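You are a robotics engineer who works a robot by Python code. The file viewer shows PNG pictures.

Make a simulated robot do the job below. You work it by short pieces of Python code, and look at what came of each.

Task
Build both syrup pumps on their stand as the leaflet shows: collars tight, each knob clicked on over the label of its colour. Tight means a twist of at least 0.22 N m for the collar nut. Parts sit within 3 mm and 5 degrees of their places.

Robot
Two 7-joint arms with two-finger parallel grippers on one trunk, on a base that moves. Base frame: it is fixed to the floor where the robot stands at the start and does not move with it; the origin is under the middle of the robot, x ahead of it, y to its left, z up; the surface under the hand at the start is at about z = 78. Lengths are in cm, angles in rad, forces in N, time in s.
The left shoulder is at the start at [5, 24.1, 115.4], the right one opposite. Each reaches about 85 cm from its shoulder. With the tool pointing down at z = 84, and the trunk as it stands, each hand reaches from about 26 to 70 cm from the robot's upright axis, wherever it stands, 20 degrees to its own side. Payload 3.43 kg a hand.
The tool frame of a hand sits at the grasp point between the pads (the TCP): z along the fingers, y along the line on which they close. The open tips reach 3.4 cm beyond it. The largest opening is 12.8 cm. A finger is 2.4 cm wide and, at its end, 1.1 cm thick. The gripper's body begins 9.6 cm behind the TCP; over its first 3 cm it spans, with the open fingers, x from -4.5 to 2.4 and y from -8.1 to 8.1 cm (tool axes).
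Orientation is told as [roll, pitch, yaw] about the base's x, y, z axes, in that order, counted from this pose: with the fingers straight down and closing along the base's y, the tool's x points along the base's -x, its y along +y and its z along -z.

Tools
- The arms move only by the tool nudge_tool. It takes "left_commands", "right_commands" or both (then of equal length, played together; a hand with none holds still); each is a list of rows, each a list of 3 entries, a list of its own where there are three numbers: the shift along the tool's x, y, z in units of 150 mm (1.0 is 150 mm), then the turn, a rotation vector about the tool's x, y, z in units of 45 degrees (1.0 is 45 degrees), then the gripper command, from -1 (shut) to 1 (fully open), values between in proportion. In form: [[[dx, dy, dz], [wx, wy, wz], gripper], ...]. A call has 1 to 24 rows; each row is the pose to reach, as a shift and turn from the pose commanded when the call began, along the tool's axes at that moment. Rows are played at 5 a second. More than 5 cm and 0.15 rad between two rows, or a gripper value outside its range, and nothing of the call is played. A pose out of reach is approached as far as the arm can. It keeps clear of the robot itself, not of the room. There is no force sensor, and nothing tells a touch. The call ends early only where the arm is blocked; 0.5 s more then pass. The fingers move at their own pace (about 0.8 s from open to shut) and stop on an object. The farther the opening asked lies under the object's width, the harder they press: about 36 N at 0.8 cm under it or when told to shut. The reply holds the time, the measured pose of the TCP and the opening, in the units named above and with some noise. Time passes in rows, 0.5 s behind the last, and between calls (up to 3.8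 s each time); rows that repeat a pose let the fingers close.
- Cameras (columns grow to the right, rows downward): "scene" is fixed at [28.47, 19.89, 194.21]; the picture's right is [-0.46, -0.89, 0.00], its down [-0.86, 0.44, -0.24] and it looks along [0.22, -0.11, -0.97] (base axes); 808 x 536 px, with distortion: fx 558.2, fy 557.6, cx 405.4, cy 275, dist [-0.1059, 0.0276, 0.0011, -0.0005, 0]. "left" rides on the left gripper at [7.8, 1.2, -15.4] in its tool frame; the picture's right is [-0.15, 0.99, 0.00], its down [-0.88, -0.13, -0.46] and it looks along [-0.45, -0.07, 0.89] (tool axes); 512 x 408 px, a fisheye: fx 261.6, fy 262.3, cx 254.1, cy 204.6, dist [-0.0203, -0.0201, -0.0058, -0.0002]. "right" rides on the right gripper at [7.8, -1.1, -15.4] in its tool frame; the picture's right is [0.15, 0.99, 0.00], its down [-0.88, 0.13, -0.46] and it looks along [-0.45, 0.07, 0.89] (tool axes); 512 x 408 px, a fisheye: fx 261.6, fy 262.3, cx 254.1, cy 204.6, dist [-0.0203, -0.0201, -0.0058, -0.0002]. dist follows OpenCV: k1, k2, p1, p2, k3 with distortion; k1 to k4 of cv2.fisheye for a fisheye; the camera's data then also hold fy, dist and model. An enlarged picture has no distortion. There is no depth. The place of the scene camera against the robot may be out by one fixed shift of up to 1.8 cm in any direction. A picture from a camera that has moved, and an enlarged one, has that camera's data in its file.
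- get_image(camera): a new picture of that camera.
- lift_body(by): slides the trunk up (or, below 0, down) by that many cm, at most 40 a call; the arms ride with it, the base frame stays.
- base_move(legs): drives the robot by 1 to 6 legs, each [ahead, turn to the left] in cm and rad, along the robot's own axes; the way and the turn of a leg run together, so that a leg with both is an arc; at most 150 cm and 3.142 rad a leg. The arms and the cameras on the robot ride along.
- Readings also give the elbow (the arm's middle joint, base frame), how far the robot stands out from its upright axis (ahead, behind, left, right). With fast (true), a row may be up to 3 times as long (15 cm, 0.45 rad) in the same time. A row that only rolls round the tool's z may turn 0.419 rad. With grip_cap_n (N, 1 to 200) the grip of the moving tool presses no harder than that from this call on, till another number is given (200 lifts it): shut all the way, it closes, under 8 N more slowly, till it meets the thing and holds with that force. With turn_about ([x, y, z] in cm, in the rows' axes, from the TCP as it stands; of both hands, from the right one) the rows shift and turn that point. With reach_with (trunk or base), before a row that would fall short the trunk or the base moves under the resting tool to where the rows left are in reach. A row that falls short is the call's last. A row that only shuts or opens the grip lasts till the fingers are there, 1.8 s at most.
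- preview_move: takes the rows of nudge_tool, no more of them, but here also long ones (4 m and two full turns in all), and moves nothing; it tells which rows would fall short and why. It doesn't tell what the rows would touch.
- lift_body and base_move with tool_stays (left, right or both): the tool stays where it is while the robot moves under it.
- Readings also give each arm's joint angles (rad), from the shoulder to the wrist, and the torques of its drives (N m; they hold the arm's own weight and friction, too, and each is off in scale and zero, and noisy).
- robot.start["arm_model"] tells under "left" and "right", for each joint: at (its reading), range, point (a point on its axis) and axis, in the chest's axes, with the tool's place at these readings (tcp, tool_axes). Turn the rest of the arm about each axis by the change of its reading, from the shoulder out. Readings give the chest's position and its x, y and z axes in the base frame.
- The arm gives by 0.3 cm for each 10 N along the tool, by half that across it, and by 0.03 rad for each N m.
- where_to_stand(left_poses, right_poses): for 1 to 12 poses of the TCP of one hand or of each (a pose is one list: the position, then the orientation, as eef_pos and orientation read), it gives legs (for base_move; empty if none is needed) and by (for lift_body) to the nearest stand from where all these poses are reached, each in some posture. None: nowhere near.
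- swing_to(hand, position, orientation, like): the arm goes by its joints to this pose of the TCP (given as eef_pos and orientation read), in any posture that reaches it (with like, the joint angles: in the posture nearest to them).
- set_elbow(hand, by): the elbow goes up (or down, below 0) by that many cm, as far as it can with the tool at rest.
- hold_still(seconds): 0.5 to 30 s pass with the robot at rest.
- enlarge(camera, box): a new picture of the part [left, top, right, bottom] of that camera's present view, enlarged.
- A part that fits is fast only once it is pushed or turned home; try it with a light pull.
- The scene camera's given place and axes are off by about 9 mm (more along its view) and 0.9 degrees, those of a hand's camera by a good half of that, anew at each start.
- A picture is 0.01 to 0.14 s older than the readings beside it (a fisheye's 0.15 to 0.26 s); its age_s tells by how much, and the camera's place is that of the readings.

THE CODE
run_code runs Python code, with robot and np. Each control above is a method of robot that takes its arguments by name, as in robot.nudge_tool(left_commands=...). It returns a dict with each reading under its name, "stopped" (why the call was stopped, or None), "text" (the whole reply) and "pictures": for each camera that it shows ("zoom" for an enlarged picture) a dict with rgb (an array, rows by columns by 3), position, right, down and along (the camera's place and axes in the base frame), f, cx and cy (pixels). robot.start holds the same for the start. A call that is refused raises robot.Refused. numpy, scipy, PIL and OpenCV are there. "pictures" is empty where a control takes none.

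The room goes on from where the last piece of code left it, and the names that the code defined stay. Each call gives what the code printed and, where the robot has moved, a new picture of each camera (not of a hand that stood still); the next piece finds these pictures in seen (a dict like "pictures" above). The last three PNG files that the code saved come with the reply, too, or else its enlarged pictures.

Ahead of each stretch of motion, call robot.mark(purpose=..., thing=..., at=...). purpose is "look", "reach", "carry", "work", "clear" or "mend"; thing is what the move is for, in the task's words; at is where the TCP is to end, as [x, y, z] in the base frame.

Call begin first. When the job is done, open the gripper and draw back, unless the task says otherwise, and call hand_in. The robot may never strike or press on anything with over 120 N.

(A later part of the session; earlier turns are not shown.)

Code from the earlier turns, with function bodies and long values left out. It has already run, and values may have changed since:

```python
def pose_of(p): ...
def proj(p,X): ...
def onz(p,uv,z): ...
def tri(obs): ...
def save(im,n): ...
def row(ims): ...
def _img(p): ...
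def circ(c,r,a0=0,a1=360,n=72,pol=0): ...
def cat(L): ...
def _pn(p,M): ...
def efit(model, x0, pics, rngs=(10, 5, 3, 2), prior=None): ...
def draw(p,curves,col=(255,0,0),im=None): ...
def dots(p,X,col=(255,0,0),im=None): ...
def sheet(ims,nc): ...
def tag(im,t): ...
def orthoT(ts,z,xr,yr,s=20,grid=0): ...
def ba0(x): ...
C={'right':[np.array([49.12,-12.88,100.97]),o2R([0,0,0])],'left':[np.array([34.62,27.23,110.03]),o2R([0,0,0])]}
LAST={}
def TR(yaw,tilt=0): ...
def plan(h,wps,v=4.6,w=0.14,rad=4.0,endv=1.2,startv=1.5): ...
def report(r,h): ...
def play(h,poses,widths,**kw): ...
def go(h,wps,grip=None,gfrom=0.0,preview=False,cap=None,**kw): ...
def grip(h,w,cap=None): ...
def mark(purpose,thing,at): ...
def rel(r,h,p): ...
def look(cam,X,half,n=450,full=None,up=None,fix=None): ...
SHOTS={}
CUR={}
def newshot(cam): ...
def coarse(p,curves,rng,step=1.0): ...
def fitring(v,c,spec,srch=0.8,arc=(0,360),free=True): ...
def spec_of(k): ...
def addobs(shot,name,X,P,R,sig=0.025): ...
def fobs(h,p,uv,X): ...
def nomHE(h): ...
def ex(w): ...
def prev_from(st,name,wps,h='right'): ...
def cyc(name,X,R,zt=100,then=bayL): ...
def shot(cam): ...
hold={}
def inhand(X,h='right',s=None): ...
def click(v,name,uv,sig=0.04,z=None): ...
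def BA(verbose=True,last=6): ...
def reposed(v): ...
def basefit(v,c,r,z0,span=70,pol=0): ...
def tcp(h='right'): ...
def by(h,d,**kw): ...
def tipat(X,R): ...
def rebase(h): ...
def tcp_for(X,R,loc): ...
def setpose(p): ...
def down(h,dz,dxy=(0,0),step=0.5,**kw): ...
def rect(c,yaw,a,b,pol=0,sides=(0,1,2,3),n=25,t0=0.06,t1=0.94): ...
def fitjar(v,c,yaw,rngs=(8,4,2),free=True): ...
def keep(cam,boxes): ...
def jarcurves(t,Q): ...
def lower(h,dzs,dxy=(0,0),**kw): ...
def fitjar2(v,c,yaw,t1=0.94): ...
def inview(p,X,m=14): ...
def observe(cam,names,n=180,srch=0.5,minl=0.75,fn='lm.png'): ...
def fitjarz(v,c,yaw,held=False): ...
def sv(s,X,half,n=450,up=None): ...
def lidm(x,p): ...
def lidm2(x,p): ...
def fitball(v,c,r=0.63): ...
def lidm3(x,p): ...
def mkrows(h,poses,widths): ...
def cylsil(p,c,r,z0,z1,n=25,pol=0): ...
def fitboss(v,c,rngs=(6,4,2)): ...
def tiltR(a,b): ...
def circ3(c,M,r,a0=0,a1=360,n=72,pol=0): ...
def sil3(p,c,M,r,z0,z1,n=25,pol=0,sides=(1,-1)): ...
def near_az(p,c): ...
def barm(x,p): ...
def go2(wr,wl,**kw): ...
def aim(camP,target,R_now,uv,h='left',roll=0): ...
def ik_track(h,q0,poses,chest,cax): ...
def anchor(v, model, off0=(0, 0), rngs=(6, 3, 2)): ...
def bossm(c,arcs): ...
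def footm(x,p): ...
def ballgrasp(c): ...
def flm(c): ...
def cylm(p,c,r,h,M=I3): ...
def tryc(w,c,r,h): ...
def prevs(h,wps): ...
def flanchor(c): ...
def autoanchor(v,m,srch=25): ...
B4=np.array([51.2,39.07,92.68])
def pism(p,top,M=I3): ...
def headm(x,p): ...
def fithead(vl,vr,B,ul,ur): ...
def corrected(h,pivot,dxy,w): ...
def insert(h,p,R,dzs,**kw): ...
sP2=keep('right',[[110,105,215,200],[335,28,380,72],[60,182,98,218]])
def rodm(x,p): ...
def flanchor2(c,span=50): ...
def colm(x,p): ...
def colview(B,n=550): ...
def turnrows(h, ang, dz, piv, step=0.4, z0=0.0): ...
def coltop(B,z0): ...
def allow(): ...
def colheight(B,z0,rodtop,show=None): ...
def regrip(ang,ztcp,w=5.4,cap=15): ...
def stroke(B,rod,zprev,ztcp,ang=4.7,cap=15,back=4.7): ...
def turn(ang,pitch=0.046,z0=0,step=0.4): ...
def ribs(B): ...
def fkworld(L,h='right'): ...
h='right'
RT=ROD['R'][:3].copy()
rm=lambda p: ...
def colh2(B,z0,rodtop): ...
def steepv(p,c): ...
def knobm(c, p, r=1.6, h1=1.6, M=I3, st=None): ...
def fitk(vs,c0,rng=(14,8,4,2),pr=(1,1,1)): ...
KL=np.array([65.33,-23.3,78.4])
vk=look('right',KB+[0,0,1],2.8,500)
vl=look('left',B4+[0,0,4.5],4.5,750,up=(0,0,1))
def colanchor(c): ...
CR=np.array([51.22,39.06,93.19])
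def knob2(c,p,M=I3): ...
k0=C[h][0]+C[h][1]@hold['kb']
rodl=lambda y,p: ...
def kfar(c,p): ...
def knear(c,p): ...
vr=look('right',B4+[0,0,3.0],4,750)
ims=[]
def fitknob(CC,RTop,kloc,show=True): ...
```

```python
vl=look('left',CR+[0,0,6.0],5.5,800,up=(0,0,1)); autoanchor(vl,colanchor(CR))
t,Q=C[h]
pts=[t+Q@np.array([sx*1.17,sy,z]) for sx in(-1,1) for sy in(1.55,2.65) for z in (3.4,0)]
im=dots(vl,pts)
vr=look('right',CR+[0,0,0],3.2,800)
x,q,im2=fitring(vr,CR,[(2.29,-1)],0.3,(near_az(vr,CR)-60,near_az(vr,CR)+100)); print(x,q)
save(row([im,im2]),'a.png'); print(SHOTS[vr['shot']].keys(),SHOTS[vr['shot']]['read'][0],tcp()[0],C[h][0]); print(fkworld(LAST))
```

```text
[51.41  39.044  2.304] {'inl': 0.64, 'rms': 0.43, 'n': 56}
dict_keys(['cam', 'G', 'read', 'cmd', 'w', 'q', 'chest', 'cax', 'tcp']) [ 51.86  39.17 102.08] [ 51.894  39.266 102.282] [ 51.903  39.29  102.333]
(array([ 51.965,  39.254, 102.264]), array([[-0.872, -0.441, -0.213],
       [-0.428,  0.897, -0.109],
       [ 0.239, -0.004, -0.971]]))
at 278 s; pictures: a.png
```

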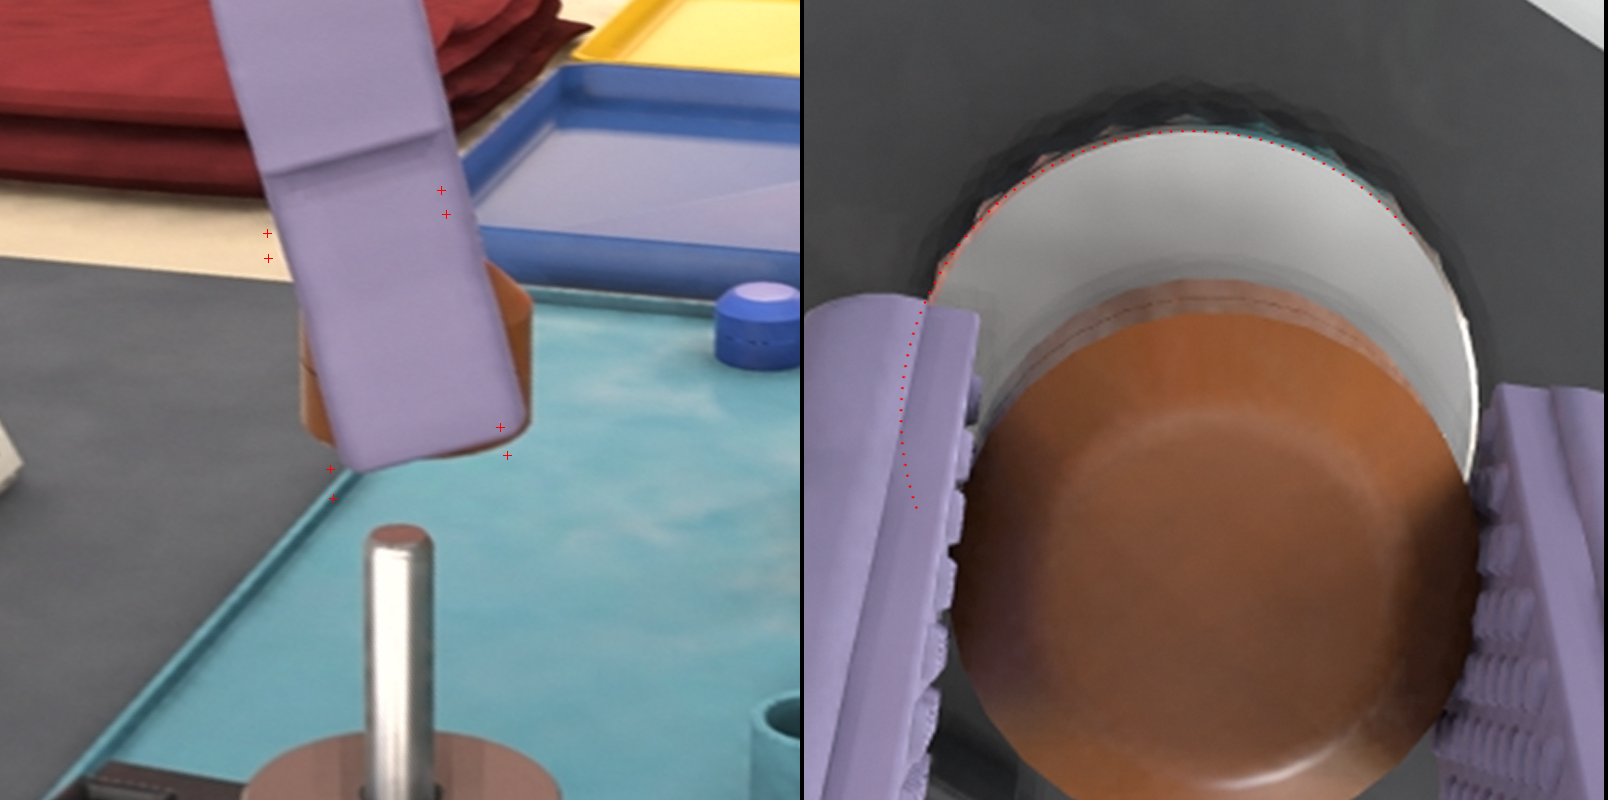

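```python
mark('work','brown knob',C[h][0]+[0.21,0.11,-2.8])
lower(h,[0.4,0.9,1.3,1.6,1.85,2.1],dxy=(0.21,0.11))
def kside(CC,fn='a.png'):
    shot('left'); vl=look('left',CC+[0,0,2.6],4.0,700,up=(0,0,1)); an=autoanchor(vl,colanchor(CC))
    k0=C['right'][0]+C['right'][1]@hold['kb']+KOFF; u=pose_of(vl)[1][:,0].copy(); u[2]=0; u/=np.linalg.norm(u)
    o=coarse(vl,knob2(k0,vl),30); sc=vl['f']/np.linalg.norm(pose_of(vl)[0]-k0)
    y,q=efit(lambda y,p:knob2(k0+u*y[0]+[0,0,y[1]],p),[o[0]/sc,-o[1]/sc/0.93],[vl],(5,3,2)); k=k0+u*y[0]+[0,0,y[1]]
    print('knob bottom',k,'vs expected',y,q,an); return k,draw(vl,knob2(k,vl))
KOFF=np.array([-0.21,-0.07,0.41])
k,im=kside(CR); save(im,'a.png')
```

```text
t 278.9 right [ 52.05  39.47 100.86] err [-0.06  0.07  0.63] [-0.002  0.004 -0.001] w 3.05 stop None 
  q [1.751, 0.232, -1.581, 1.337, 1.944, -1.772, 1.023] tau [6.67, -0.18, 1.87, 0.05, -1.3, 0.68, -0.07] elb [51.87, 12.37, 121.38] chest z 115.83
knob bottom [51.409 39.079 97.137] vs expected [-0.13   0.329] {'inl': 0.83, 'rms': 0.32, 'n': 60} (array([-3.6,  4. ]), 0.86)
at 279 s; pictures: scene, right, a.png
```

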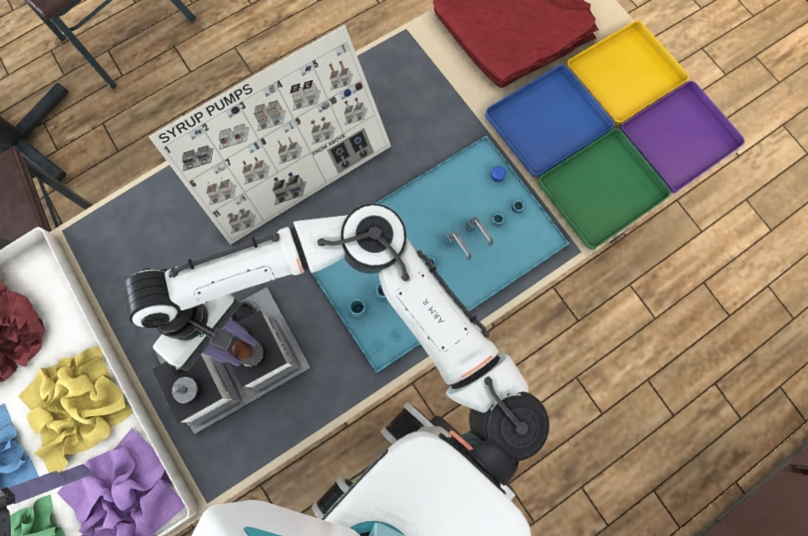

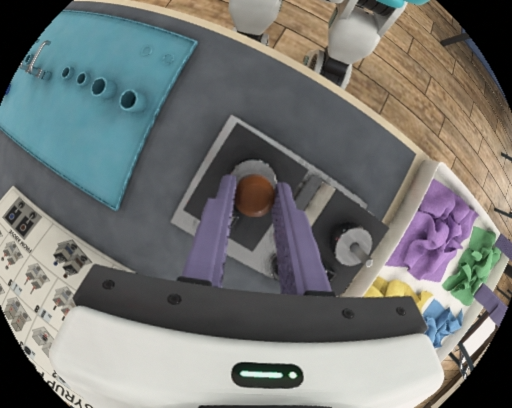

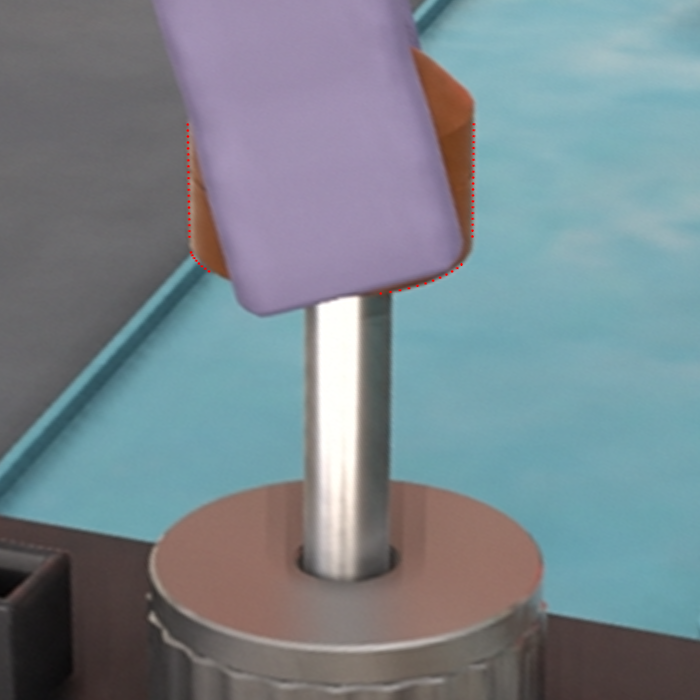

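```python
def ktop(CC,kz):
    shot('right'); vr=look('right',CC+[0,0,1.5],3.6,750); a=near_az(vr,CC)
    mr=lambda x,p:[circ((x[0],x[1],CC[2]),2.27,a-50,a+75,70,-1)]
    o=coarse(vr,mr(CC,vr),30); c1=onz(vr,proj(vr,CC)+o,CC[2])[0]
    xc,q=efit(lambda x,p:[circ((x[0],x[1],CC[2]),x[2],a-85,a+55,70,-1)],list(c1[:2])+[2.27],[vr],(4,3,2),prior=lambda y:[(y[2]-2.27)*60]); print('collar',xc,q)
    k0=C['right'][0]+C['right'][1]@hold['kb']; k0[2]=kz
    m=lambda x,p:kfar([x[0],x[1],kz],p)+knear([x[0],x[1],kz],p)
    o=coarse(vr,m(k0,vr),25); c1=onz(vr,proj(vr,k0)+o,kz)[0]
    xk,q=efit(m,c1[:2],[vr],(4,3,2)); print('knob',xk,q,'knob-collar',xk-xc[:2], 'age',CUR['right'].get('age_s'))
    return xk-xc[:2],draw(vr,m(xk,vr)+[circ((xc[0],xc[1],CC[2]),xc[2],a-85,a+55,70)])
d,im=ktop(CR,97.15); save(im,'a.png'); u_=np.array([-0.919,-0.394]); v_=np.array([0.394,-0.919]); print(d@u_,d@v_)
```

```text
collar [51.325 38.976  2.288] {'inl': 0.59, 'rms': 0.5, 'n': 71}
knob [51.329 38.984] {'inl': 0.52, 'rms': 0.47, 'n': 83} knob-collar [0.004 0.009] age 0.194
-0.0067163434484642445 -0.006370896270009631
at 279 s; pictures: a.png
```

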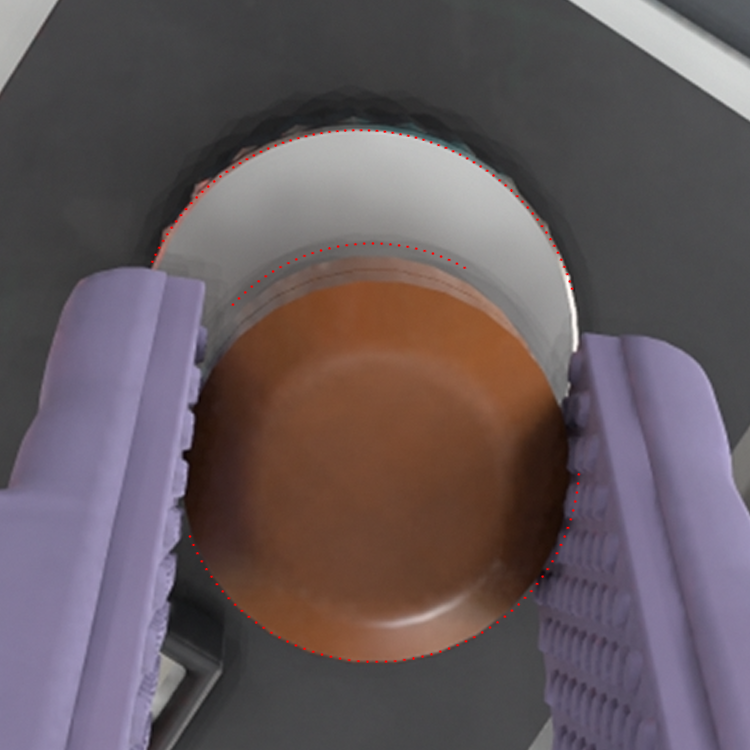

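```python
def ktop(CC,kz):
    shot('right'); t,Q=tcp(); k0=t+Q@hold['kb']; CC=np.array([CC[0],CC[1],k0[2]-(kz-CC[2])])
    vr=look('right',CC+[0,0,1.5],3.6,750); a=near_az(vr,CC)
    mr=lambda x,p:[circ((x[0],x[1],CC[2]),2.28,a-85,a+55,70,-1)]
    o=coarse(vr,mr(CC,vr),30); c1=onz(vr,proj(vr,CC)+o,CC[2])[0]
    xc,q=efit(lambda x,p:[circ((x[0],x[1],CC[2]),x[2],a-85,a+55,70,-1)],list(c1[:2])+[2.28],[vr],(4,3,2),prior=lambda y:[(y[2]-2.28)*100]); print('collar',xc,q)
    m=lambda x,p:kfar(x,p)+knear(x,p)
    o=coarse(vr,m(k0,vr),25); c1=onz(vr,proj(vr,k0)+o,k0[2])[0]
    xk,q=efit(m,c1,[vr],(4,3,2)); xk2=onz(vr,proj(vr,xk),k0[2])[0]; print('knob',xk,k0,q,'knob-collar',xk2[:2]-xc[:2])
    return xk2[:2]-xc[:2],draw(vr,m(xk,vr)+[circ((xc[0],xc[1],CC[2]),xc[2],a-85,a+55,70)])
d,im=ktop(CR,97.15); save(im,'a.png'); print(d@u_,d@v_)
```

```text
collar [51.401 39.044  2.348] {'inl': 0.61, 'rms': 0.48, 'n': 71}
knob [51.481 39.097 96.484] [51.469 39.104 96.527] {'inl': 0.96, 'rms': 0.41, 'n': 89} knob-collar [0.074 0.047]
-0.08667040014117865 -0.014283677109326747
at 279 s; pictures: a.png
```

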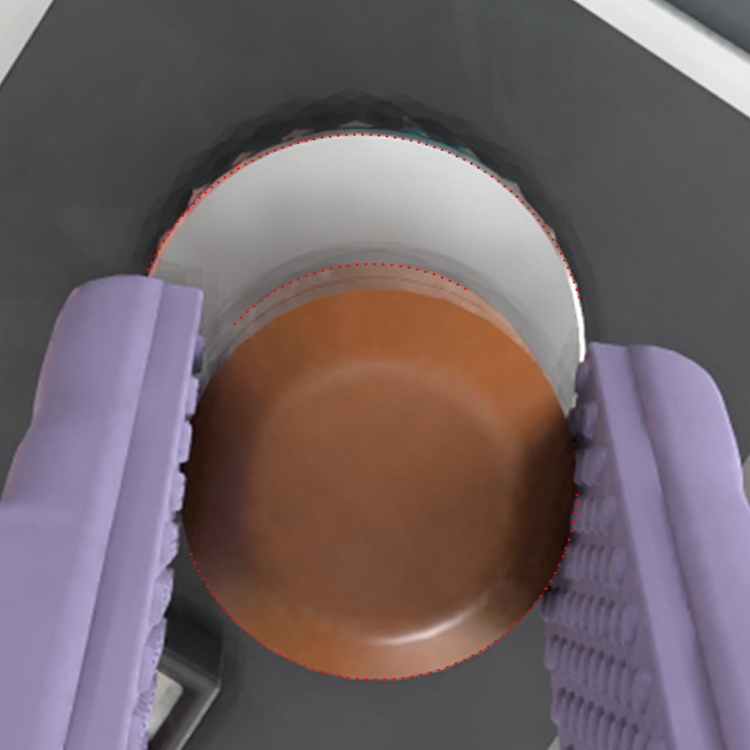

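```python
p,R=C[h]; q=p+[-0.16,-0.10,0]
mark('mend','brown knob',q+[0,0,0.3])
play(h,[(p+[0,0,0.55],R,0),(p+[-0.04,-0.03,1.0],R,0),(q+[0,0,1.05],R,0),(q+[0,0,0.8],R,0),(q+[0,0,0.55],R,0),(q+[0,0,0.3],R,0)],[0]*6)
KOFF=np.array([-0.05,0.05,-0.05])
k,im=kside(CR); save(im,'a.png')
```

```text
t 280.4 right [ 51.91  39.31 100.45] err [-0.04  0.01 -0.08] [-0.005 -0.001  0.   ] w 3.05 stop None 
  q [1.745, 0.237, -1.581, 1.358, 1.936, -1.765, 1.035] tau [12.76, 0.81, 7.5, 0.2, 0.13, -0.07, 0.04] elb [51.85, 12.23, 121.15] chest z 115.82
knob bottom [51.296 39.051 96.894] vs expected [-0.008  0.245] {'inl': 0.8, 'rms': 0.44, 'n': 60} (array([-2.6,  8.1]), 0.89)
at 280 s; pictures: scene, right, a.png
```

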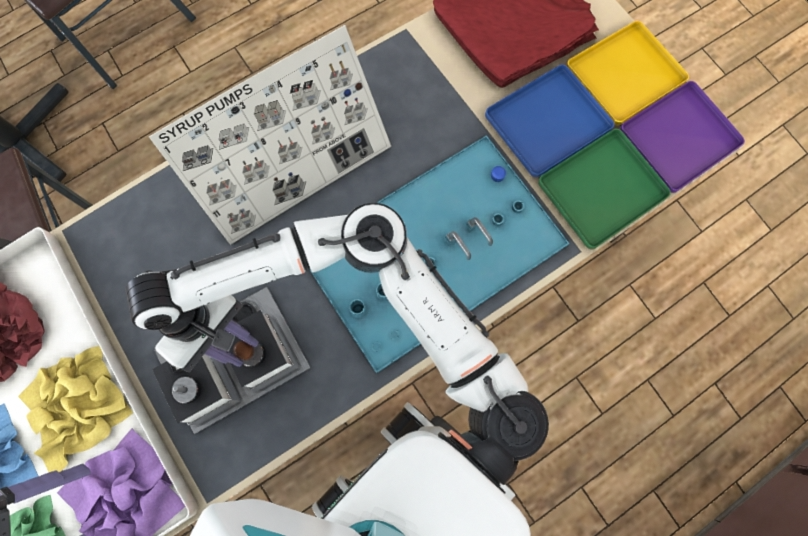

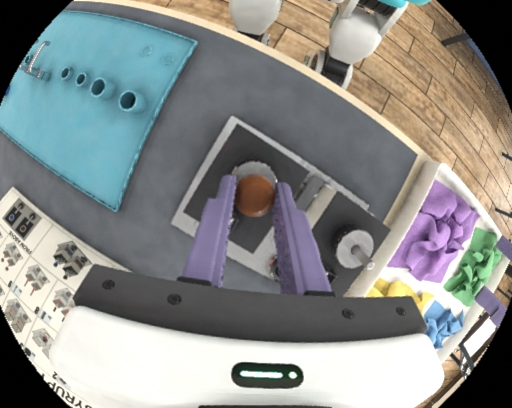

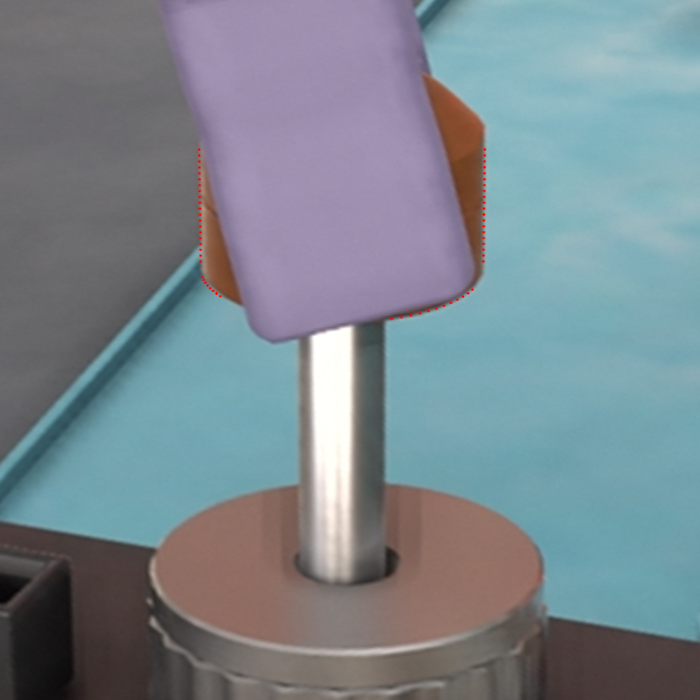

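```python
mark('work','brown knob',C[h][0]-[0,0,0.8])
lower(h,[0.3,0.6,0.8],dxy=(-0.03,-0.015))
k,im=kside(CR); save(im,'a.png'); print('cmd knob z',(C[h][0]+C[h][1]@hold['kb'])[2])
```

```text
t 281.1 right [51.95 39.39 99.95] err [0.03 0.1  0.22] [-0.004 -0.001 -0.   ] w 3.05 stop None 
  q [1.735, 0.239, -1.585, 1.361, 1.927, -1.756, 1.035] tau [10.45, -0.52, 5.07, -0.51, -0.37, 0.31, -0.01] elb [51.87, 12.21, 120.71] chest z 115.83
knob bottom [51.279 39.041 96.274] vs expected [-0.021  0.426] {'inl': 0.75, 'rms': 0.44, 'n': 60} (array([-4. ,  8.7]), 0.89)
cmd knob z 95.89826134109046
at 281 s; pictures: scene, right, a.png
```

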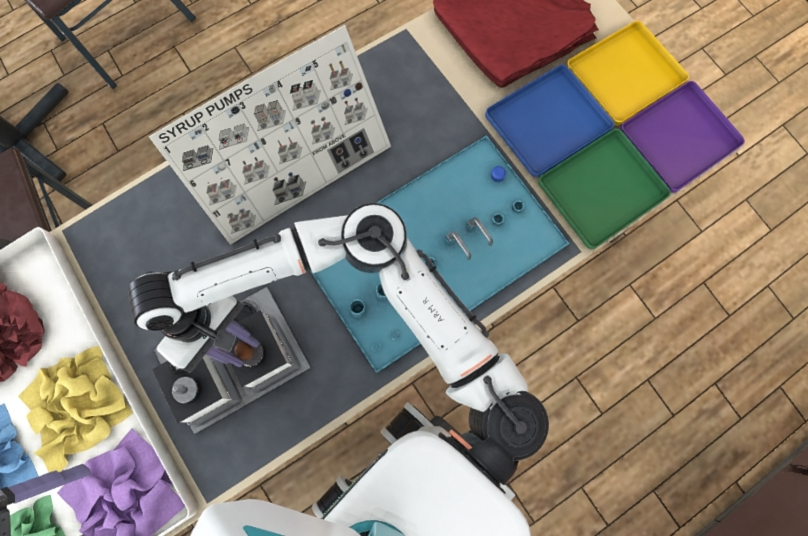

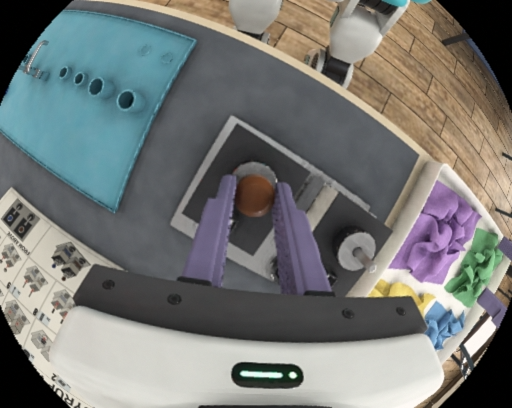

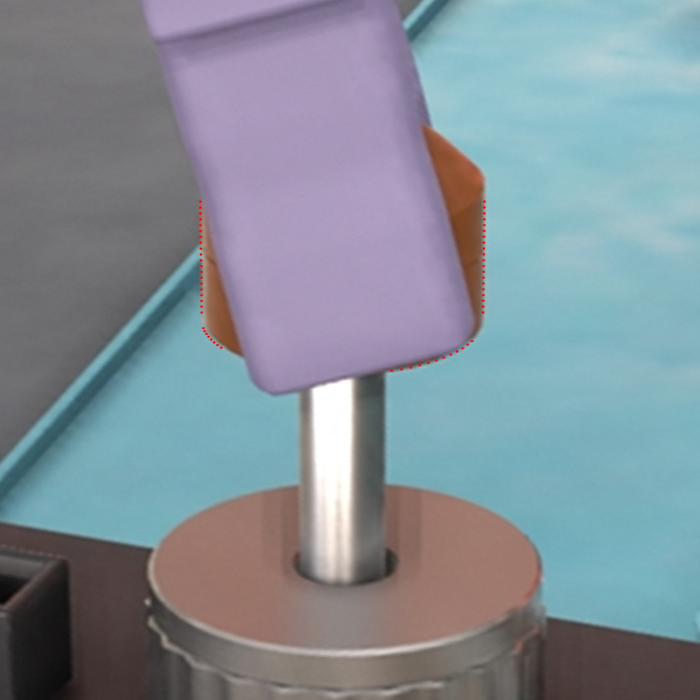

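```python
lower(h,[0.3,0.6])
k,im=kside(CR); save(im,'a.png'); print('cmd knob z',(C[h][0]+C[h][1]@hold['kb'])[2])
```

```text
t 281.7 right [51.98 39.39 99.92] err [0.06 0.1  0.79] [-0.004 -0.001 -0.   ] w 3.05 stop None 
  q [1.731, 0.239, -1.583, 1.356, 1.925, -1.758, 1.03] tau [6.51, -1.04, 1.52, 0.15, -1.17, 0.78, -0.04] elb [51.87, 12.21, 120.71] chest z 115.95
code13:49: RuntimeWarning: Mean of empty slice.
  return x,dict(inl=round(float(inl.mean()),2),rms=round(float(np.sqrt((r[inl]**2).mean())),2),n=len(r))
numpy/_core/_methods.py:144: RuntimeWarning: invalid value encountered in scalar divide
  ret = ret.dtype.type(ret / rcount)
knob bottom [    105.281      62.217 -351817.609] vs expected [    -58.787 -351912.857] {'inl': nan, 'rms': nan, 'n': 0} (array([-2.4,  7.4]), 0.91)
cmd knob z 95.29826134109047
at 282 s; pictures: scene, a.png
```

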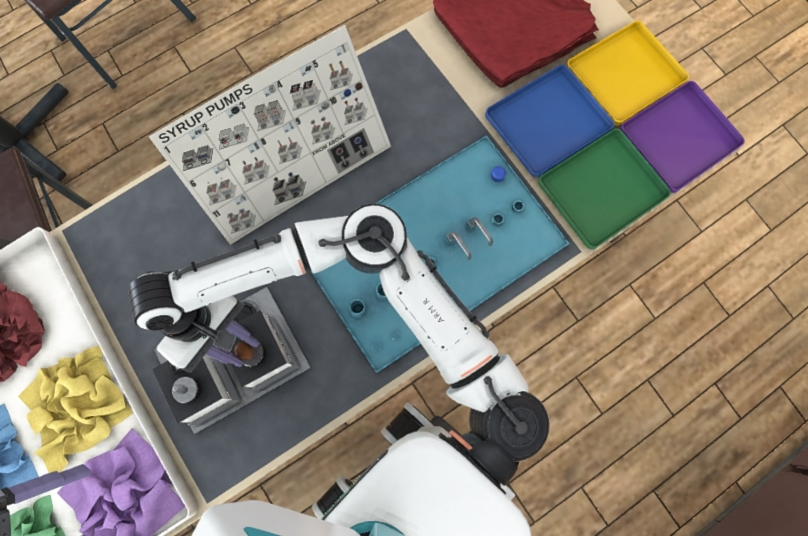

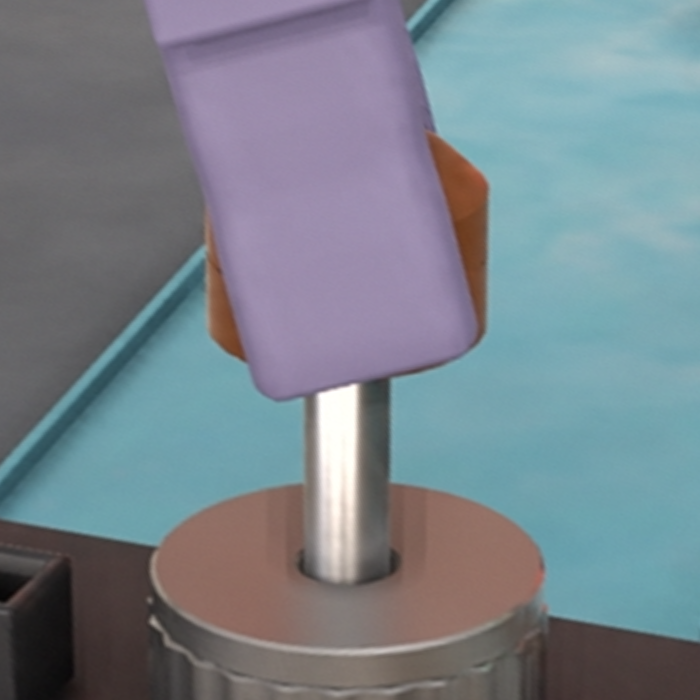

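```python
lower(h,[-0.5,-0.9,-1.1,-1.22])
def sideview(CC):
    shot('left'); vl=look('left',CC+[0,0,2.6],4.0,700,up=(0,0,1)); return vl['rgb']
k,im=kside(CR); save(im,'a.png'); print('cmd knob z',(C[h][0]+C[h][1]@hold['kb'])[2])
```

```text
t 282.8 right [ 51.87  39.35 100.19] err [-0.05  0.06 -0.16] [-0.004 -0.001 -0.   ] w 3.05 stop None 
  q [1.737, 0.241, -1.576, 1.363, 1.927, -1.765, 1.037] tau [13.91, 0.03, 7.52, -0.59, 0.34, -0.33, 0.0] elb [51.85, 12.07, 121.05] chest z 115.79
knob bottom [51.249 39.028 96.3  ] vs expected [ 0.011 -0.168] {'inl': 0.7, 'rms': 0.5, 'n': 60} (array([-3.6,  8.5]), 0.95)
cmd knob z 96.51826134109047
at 283 s; pictures: scene, a.png
```

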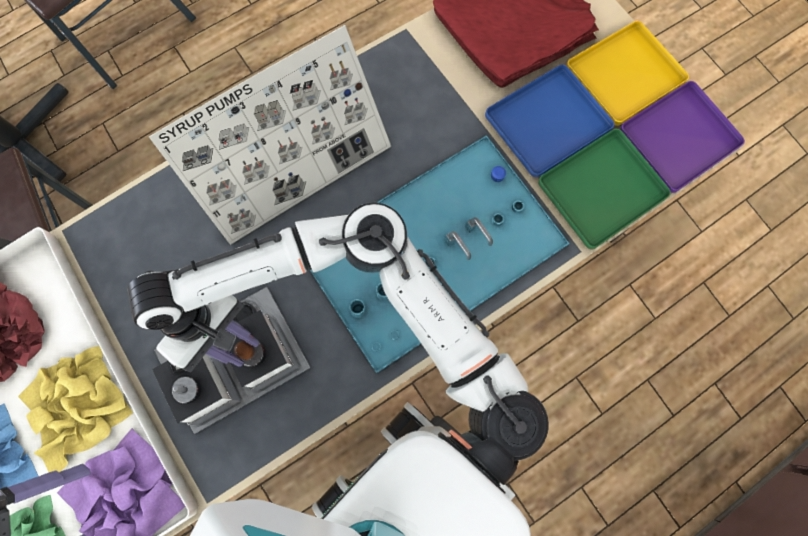

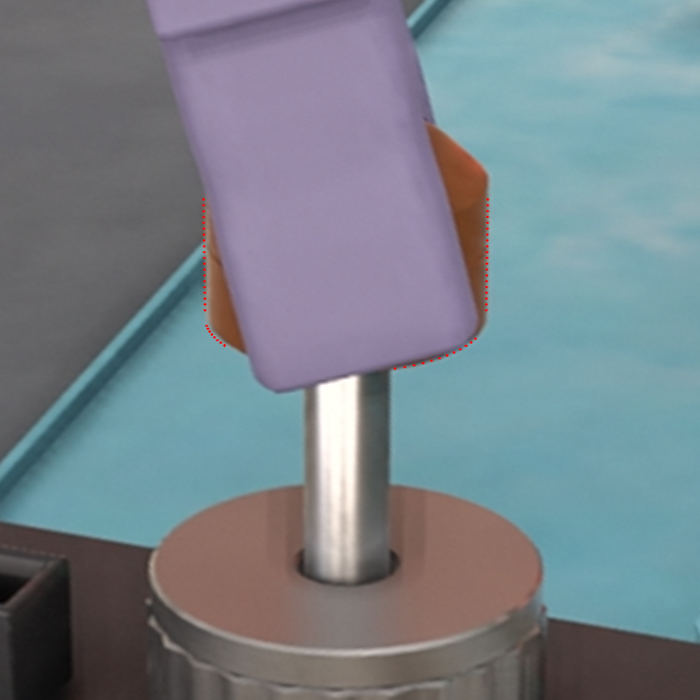

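```python
lower(h,[-0.2,-0.3,-0.32])
k,im=kside(CR); save(im,'a.png'); print('cmd knob z',(C[h][0]+C[h][1]@hold['kb'])[2])
```

```text
t 283.4 right [ 51.83  39.27 100.63] err [-0.09 -0.02 -0.04] [-0.004 -0.001 -0.   ] w 3.05 stop None 
  q [1.742, 0.239, -1.573, 1.36, 1.932, -1.77, 1.038] tau [13.69, -0.1, 7.83, -0.94, 0.27, -0.28, 0.02] elb [52.03, 12.22, 120.59] chest z 115.8
knob bottom [51.264 39.035 96.7  ] vs expected [-0.006 -0.088] {'inl': 0.75, 'rms': 0.5, 'n': 60} (array([-4.1,  9.7]), 0.92)
cmd knob z 96.83826134109046
at 283 s; pictures: scene, right, a.png
```

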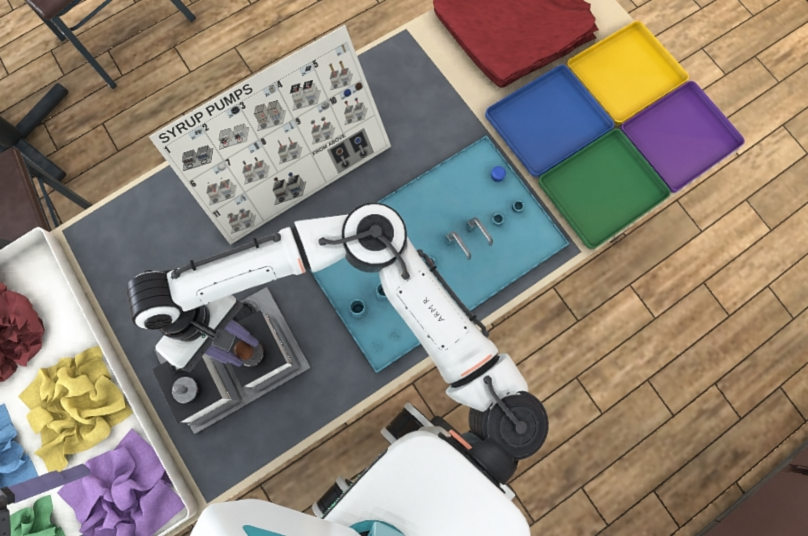

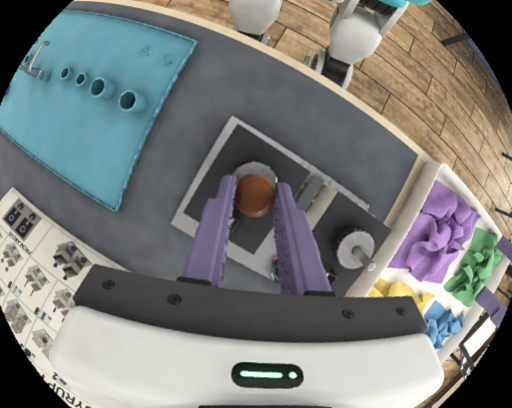

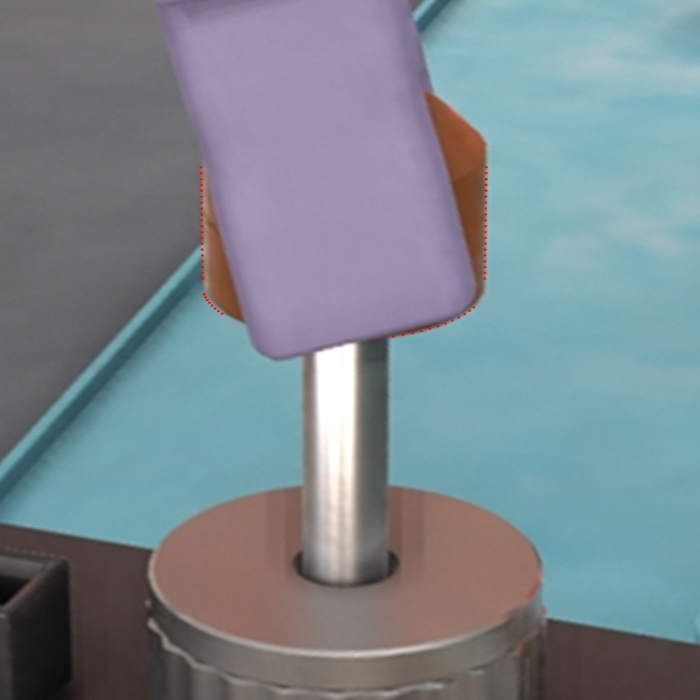

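```python
import glob,os
fs=sorted(glob.glob('*_zoom.png'),key=lambda f:int(f.split('_')[0])); print(os.getcwd(),len(fs),fs[-12:])
shot('left'); v=look('left',CR+[0,0,1.6],2.0,700,up=(0,0,1))
shot('scene'); v2=look('scene',CR+[0,0,3.6],4.0,700)
sp=sv(sP2,np.array([54.08,0.02,84.0]),5.5,700,up=(0,0,1))
save(row([v['rgb'],v2['rgb'],sp['rgb']]),'a.png')
```

```text
/workdir/runs/start0 0 []
at 283 s; pictures: none, as the robot has not moved
```

```python
save(row([v['rgb'],v2['rgb'],sp['rgb']]),'c.png'); print(os.listdir('.')[:20])
```

```text
['now.json', '.link', '.new', 'lm.png', 'a.png', '.mark', 'c.png', '.shown', 'printed.txt', 'pics', 'b.png']
at 283 s; pictures: none, as the robot has not moved
```

View /workdir/runs/start0/c.png

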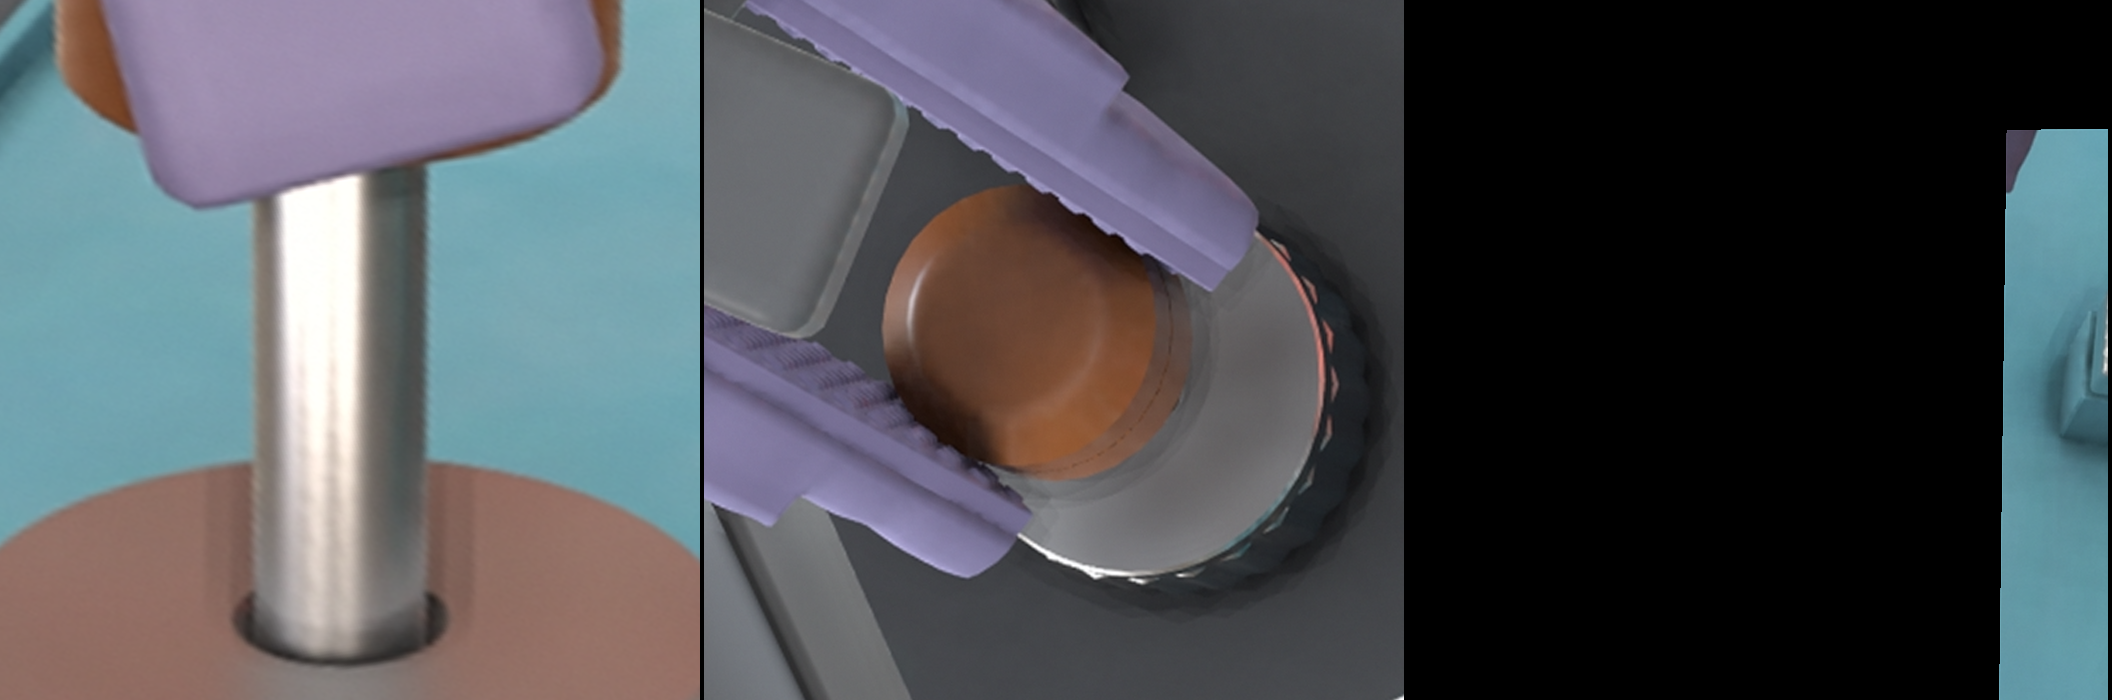

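```python
lower(h,[-0.3,-0.55,-0.6])
print('cmd knob z',(C[h][0]+C[h][1]@hold['kb'])[2])
if LAST['right_eef_pos'][2]-C[h][0][2]>-0.3:
    lower(h,[-0.3,-0.55,-0.6])
    print('cmd knob z',(C[h][0]+C[h][1]@hold['kb'])[2])
k,im=kside(CR); save(im,'a.png')
```

```text
t 284.2 right [ 51.92  39.29 101.33] err [-0.    0.    0.06] [-0.005 -0.001  0.   ] w 3.05 stop None 
  q [1.749, 0.237, -1.567, 1.354, 1.937, -1.782, 1.038] tau [13.62, -0.1, 8.08, -0.46, 0.29, -0.29, 0.05] elb [51.67, 12.41, 121.38] chest z 115.8
cmd knob z 97.43826134109045
t 285.0 right [ 51.89  39.15 101.72] err [-0.03 -0.14 -0.15] [-0.005 -0.001  0.   ] w 3.05 stop None 
  q [1.758, 0.236, -1.56, 1.347, 1.943, -1.792, 1.037] tau [13.98, 0.28, 7.79, -0.65, 0.3, -0.31, 0.03] elb [51.25, 12.47, 121.66] chest z 115.8
cmd knob z 98.03826134109045
knob bottom [51.27  39.037 97.913] vs expected [-0.012 -0.076] {'inl': 0.83, 'rms': 0.61, 'n': 60} (array([-3.9,  8.7]), 0.94)
at 285 s; pictures: scene, right, a.png
```

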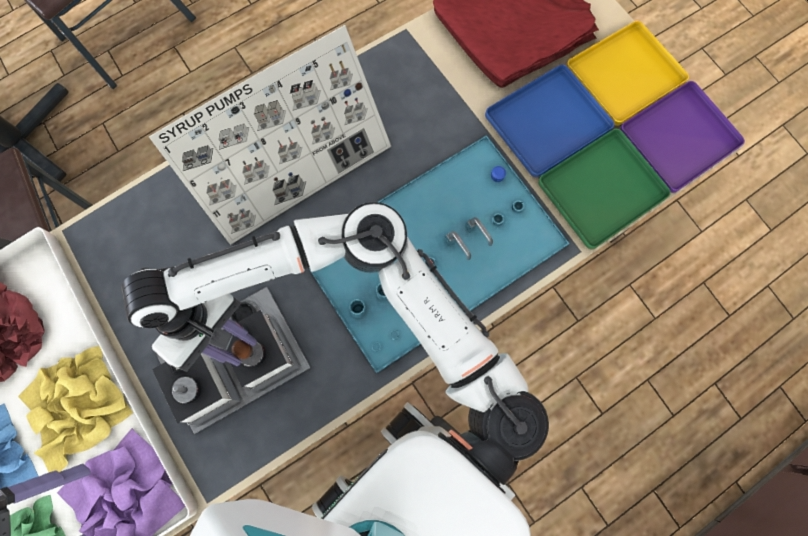

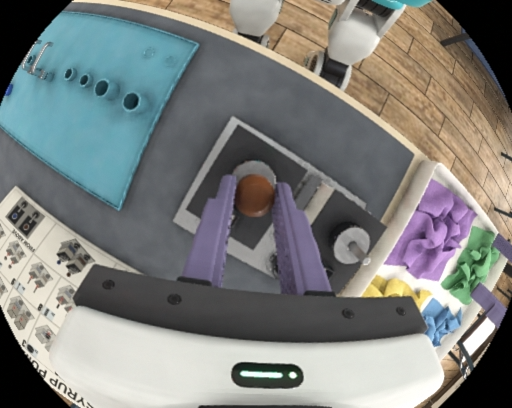

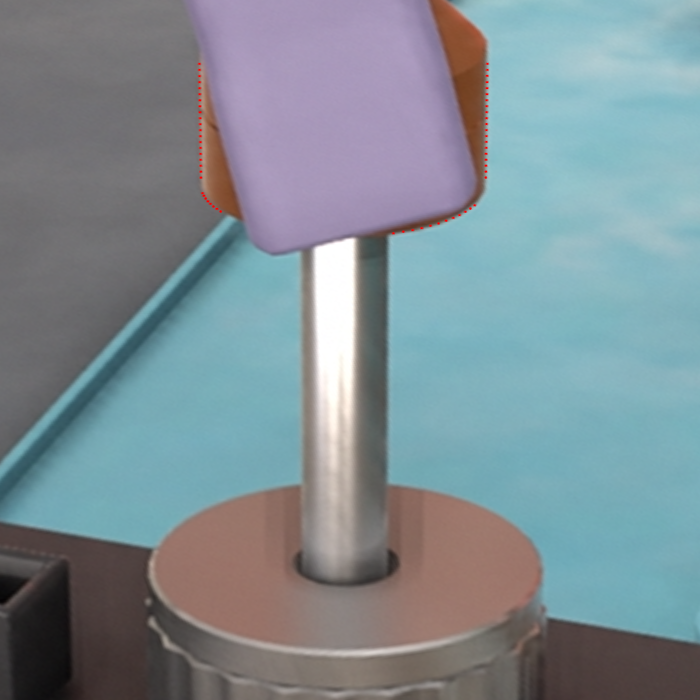

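```python
print(prevs(h,[(C[h][0]+[0,0,5],None),((60,10,101),TR(0.2,-0.1)),(KL+[0,0,9],TR(-0.3)),(KL+[0,0,3.8],TR(-0.3))]))
print(prevs(h,[(C[h][0]+[0,0,5],None),((60,10,101),TR(0.2,-0.1)),(KL+[0,0,9],TR(0.105)),(KL+[0,0,3.8],TR(0.105))]))
lower(h,[0.7,1.3,1.7,1.9])
p=C[h][0].copy()
mark('clear','brown knob',p+[0,0,5])
grip(h,4.8)
RB=TR(0.105)
mark('reach','blue knob',KL+[0,0,3.8])
go(h,[(p+[0,0,6],None),((59,12,102),TR(0.25,-0.08)),(KL+[0,1,13],RB),(KL+[0,0,8.5],RB)],rad=3.0)
shot('right'); shot('scene'); shot('left')
sKL=keep('right',[[0,150,140,300]]) if False else None
vl=look('left',CR+[0,0,2.6],4.0,600,up=(0,0,1)); vk=look('right',KL+[0,0,1],2.8,600)
save(row([vl['rgb'],vk['rgb']]),'a.png')
```

```text
every row is in reach
every row is in reach
t 286.0 right [51.91 39.34 99.97] err [-0.01  0.05 -0.  ] [-0.004 -0.001 -0.   ] w 3.05 stop None 
  q [1.751, 0.241, -1.597, 1.361, 1.943, -1.752, 1.031] tau [11.87, -0.01, 6.37, -0.54, -0.1, 0.04, -0.01] elb [51.85, 12.62, 121.02] chest z 115.6
t 286.8 right [51.79 39.31 99.76] err [-0.13  0.02 -0.21] [-0.004 -0.001 -0.   ] w 4.77 stop None 
  q [1.747, 0.241, -1.599, 1.363, 1.941, -1.749, 1.033] tau [13.19, 0.64, 7.54, -0.15, 0.15, -0.1, 0.06] elb [51.56, 12.19, 120.82] chest z 115.59
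t 290.9 right [ 65.46 -23.27  87.12] err [0.13 0.03 0.22] [ 0.    -0.001  0.001] w 4.77 stop None 
  q [1.585, 1.501, -1.761, 1.131, 1.648, -1.414, -0.14] tau [5.82, -0.28, 6.86, 0.45, -0.18, 0.1, 0.08] elb [35.58, -20.28, 115.52] chest z 115.56
at 291 s; pictures: scene, right, a.png
```

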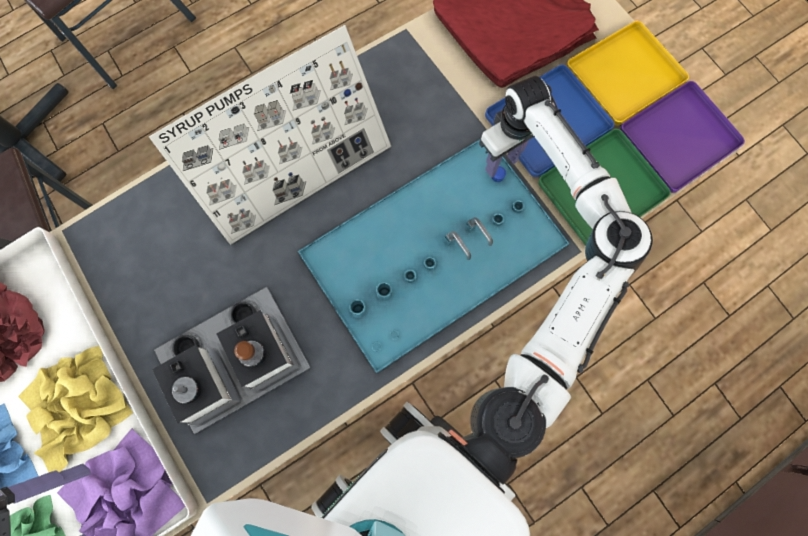

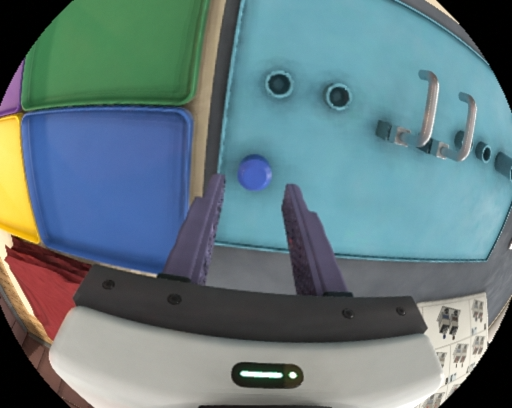

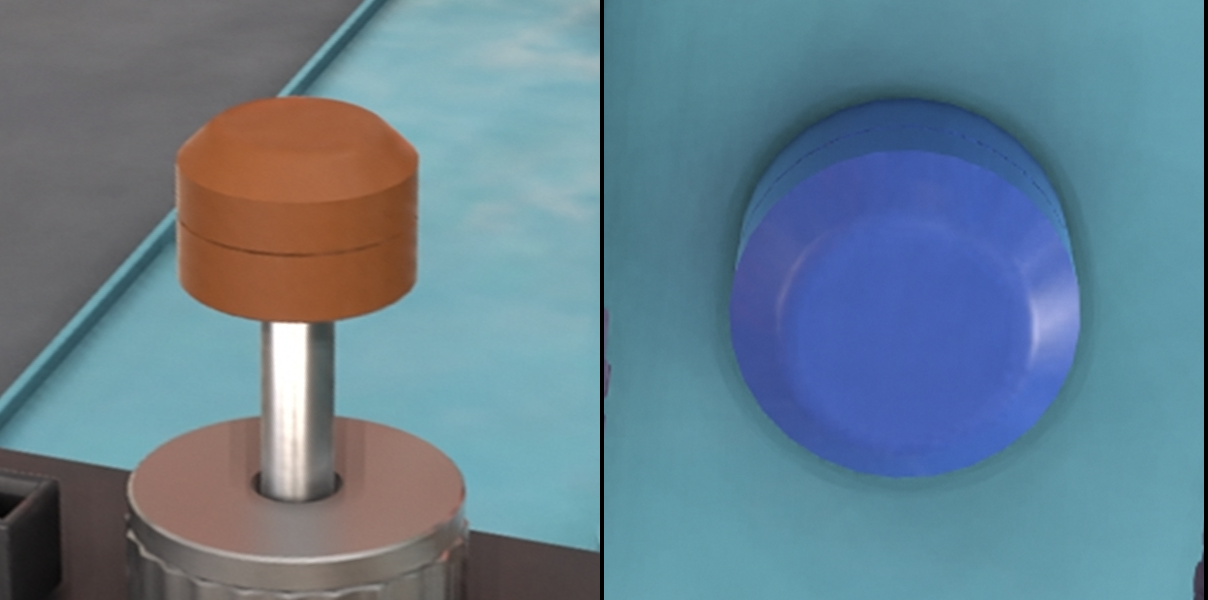

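```python
shot('right')
ims=observe('right',['h1','h2','sh1','sh2'],fn=None); BA(last=1)
sKL=keep('right',[[370,105,445,165],[405,60,475,130],[415,115,490,175],[445,80,500,140]])
vk=look('right',KL+[0,0,1],2.8,500)
o=coarse(vk,kfar(KL,vk)+knear(KL,vk),25); c1=onz(vk,proj(vk,KL)+o,78.4)[0]
x,q=efit(lambda x,p:kfar([x[0],x[1],78.4],p)+knear([x[0],x[1],78.4],p),c1[:2],[vk],(4,3,2)); print(x,q)
a=sv(sKL,(55,-11.8,83),6,600,up=(0,0,1))
save(row([draw(vk,kfar([x[0],x[1],78.4],vk)+knear([x[0],x[1],78.4],vk)),a['rgb']]),'a.png')
```

```text
HE l [ 0.486 -0.207 -0.302 -0.006  0.006  0.002] r [ 1.039 -0.153 -0.43  -0.005 -0.001 -0.001] sd [0.02  0.014 0.043] fing [1.17  3.4   0.062]
off {('left', 1): [0.04, -0.075, -0.035, 0.0], ('right', 1): [-0.011, -0.03, -0.026, 0.001]}
  165 right true-read [-0.064  0.013 -0.202  0.     0.    -0.001] true-cmd [0.07 0.04 0.02]
worst [(101, 'col2', 0.04), (13, 'cup3', 0.04), (6, 'oRFR', 0.08), (13, 'oRFR', 0.08), (101, 'col1', 0.04), (5, 'barB', 0.04)] median 0.015
[ 65.273 -23.283] {'inl': 0.74, 'rms': 0.46, 'n': 90}
at 291 s; pictures: a.png
```

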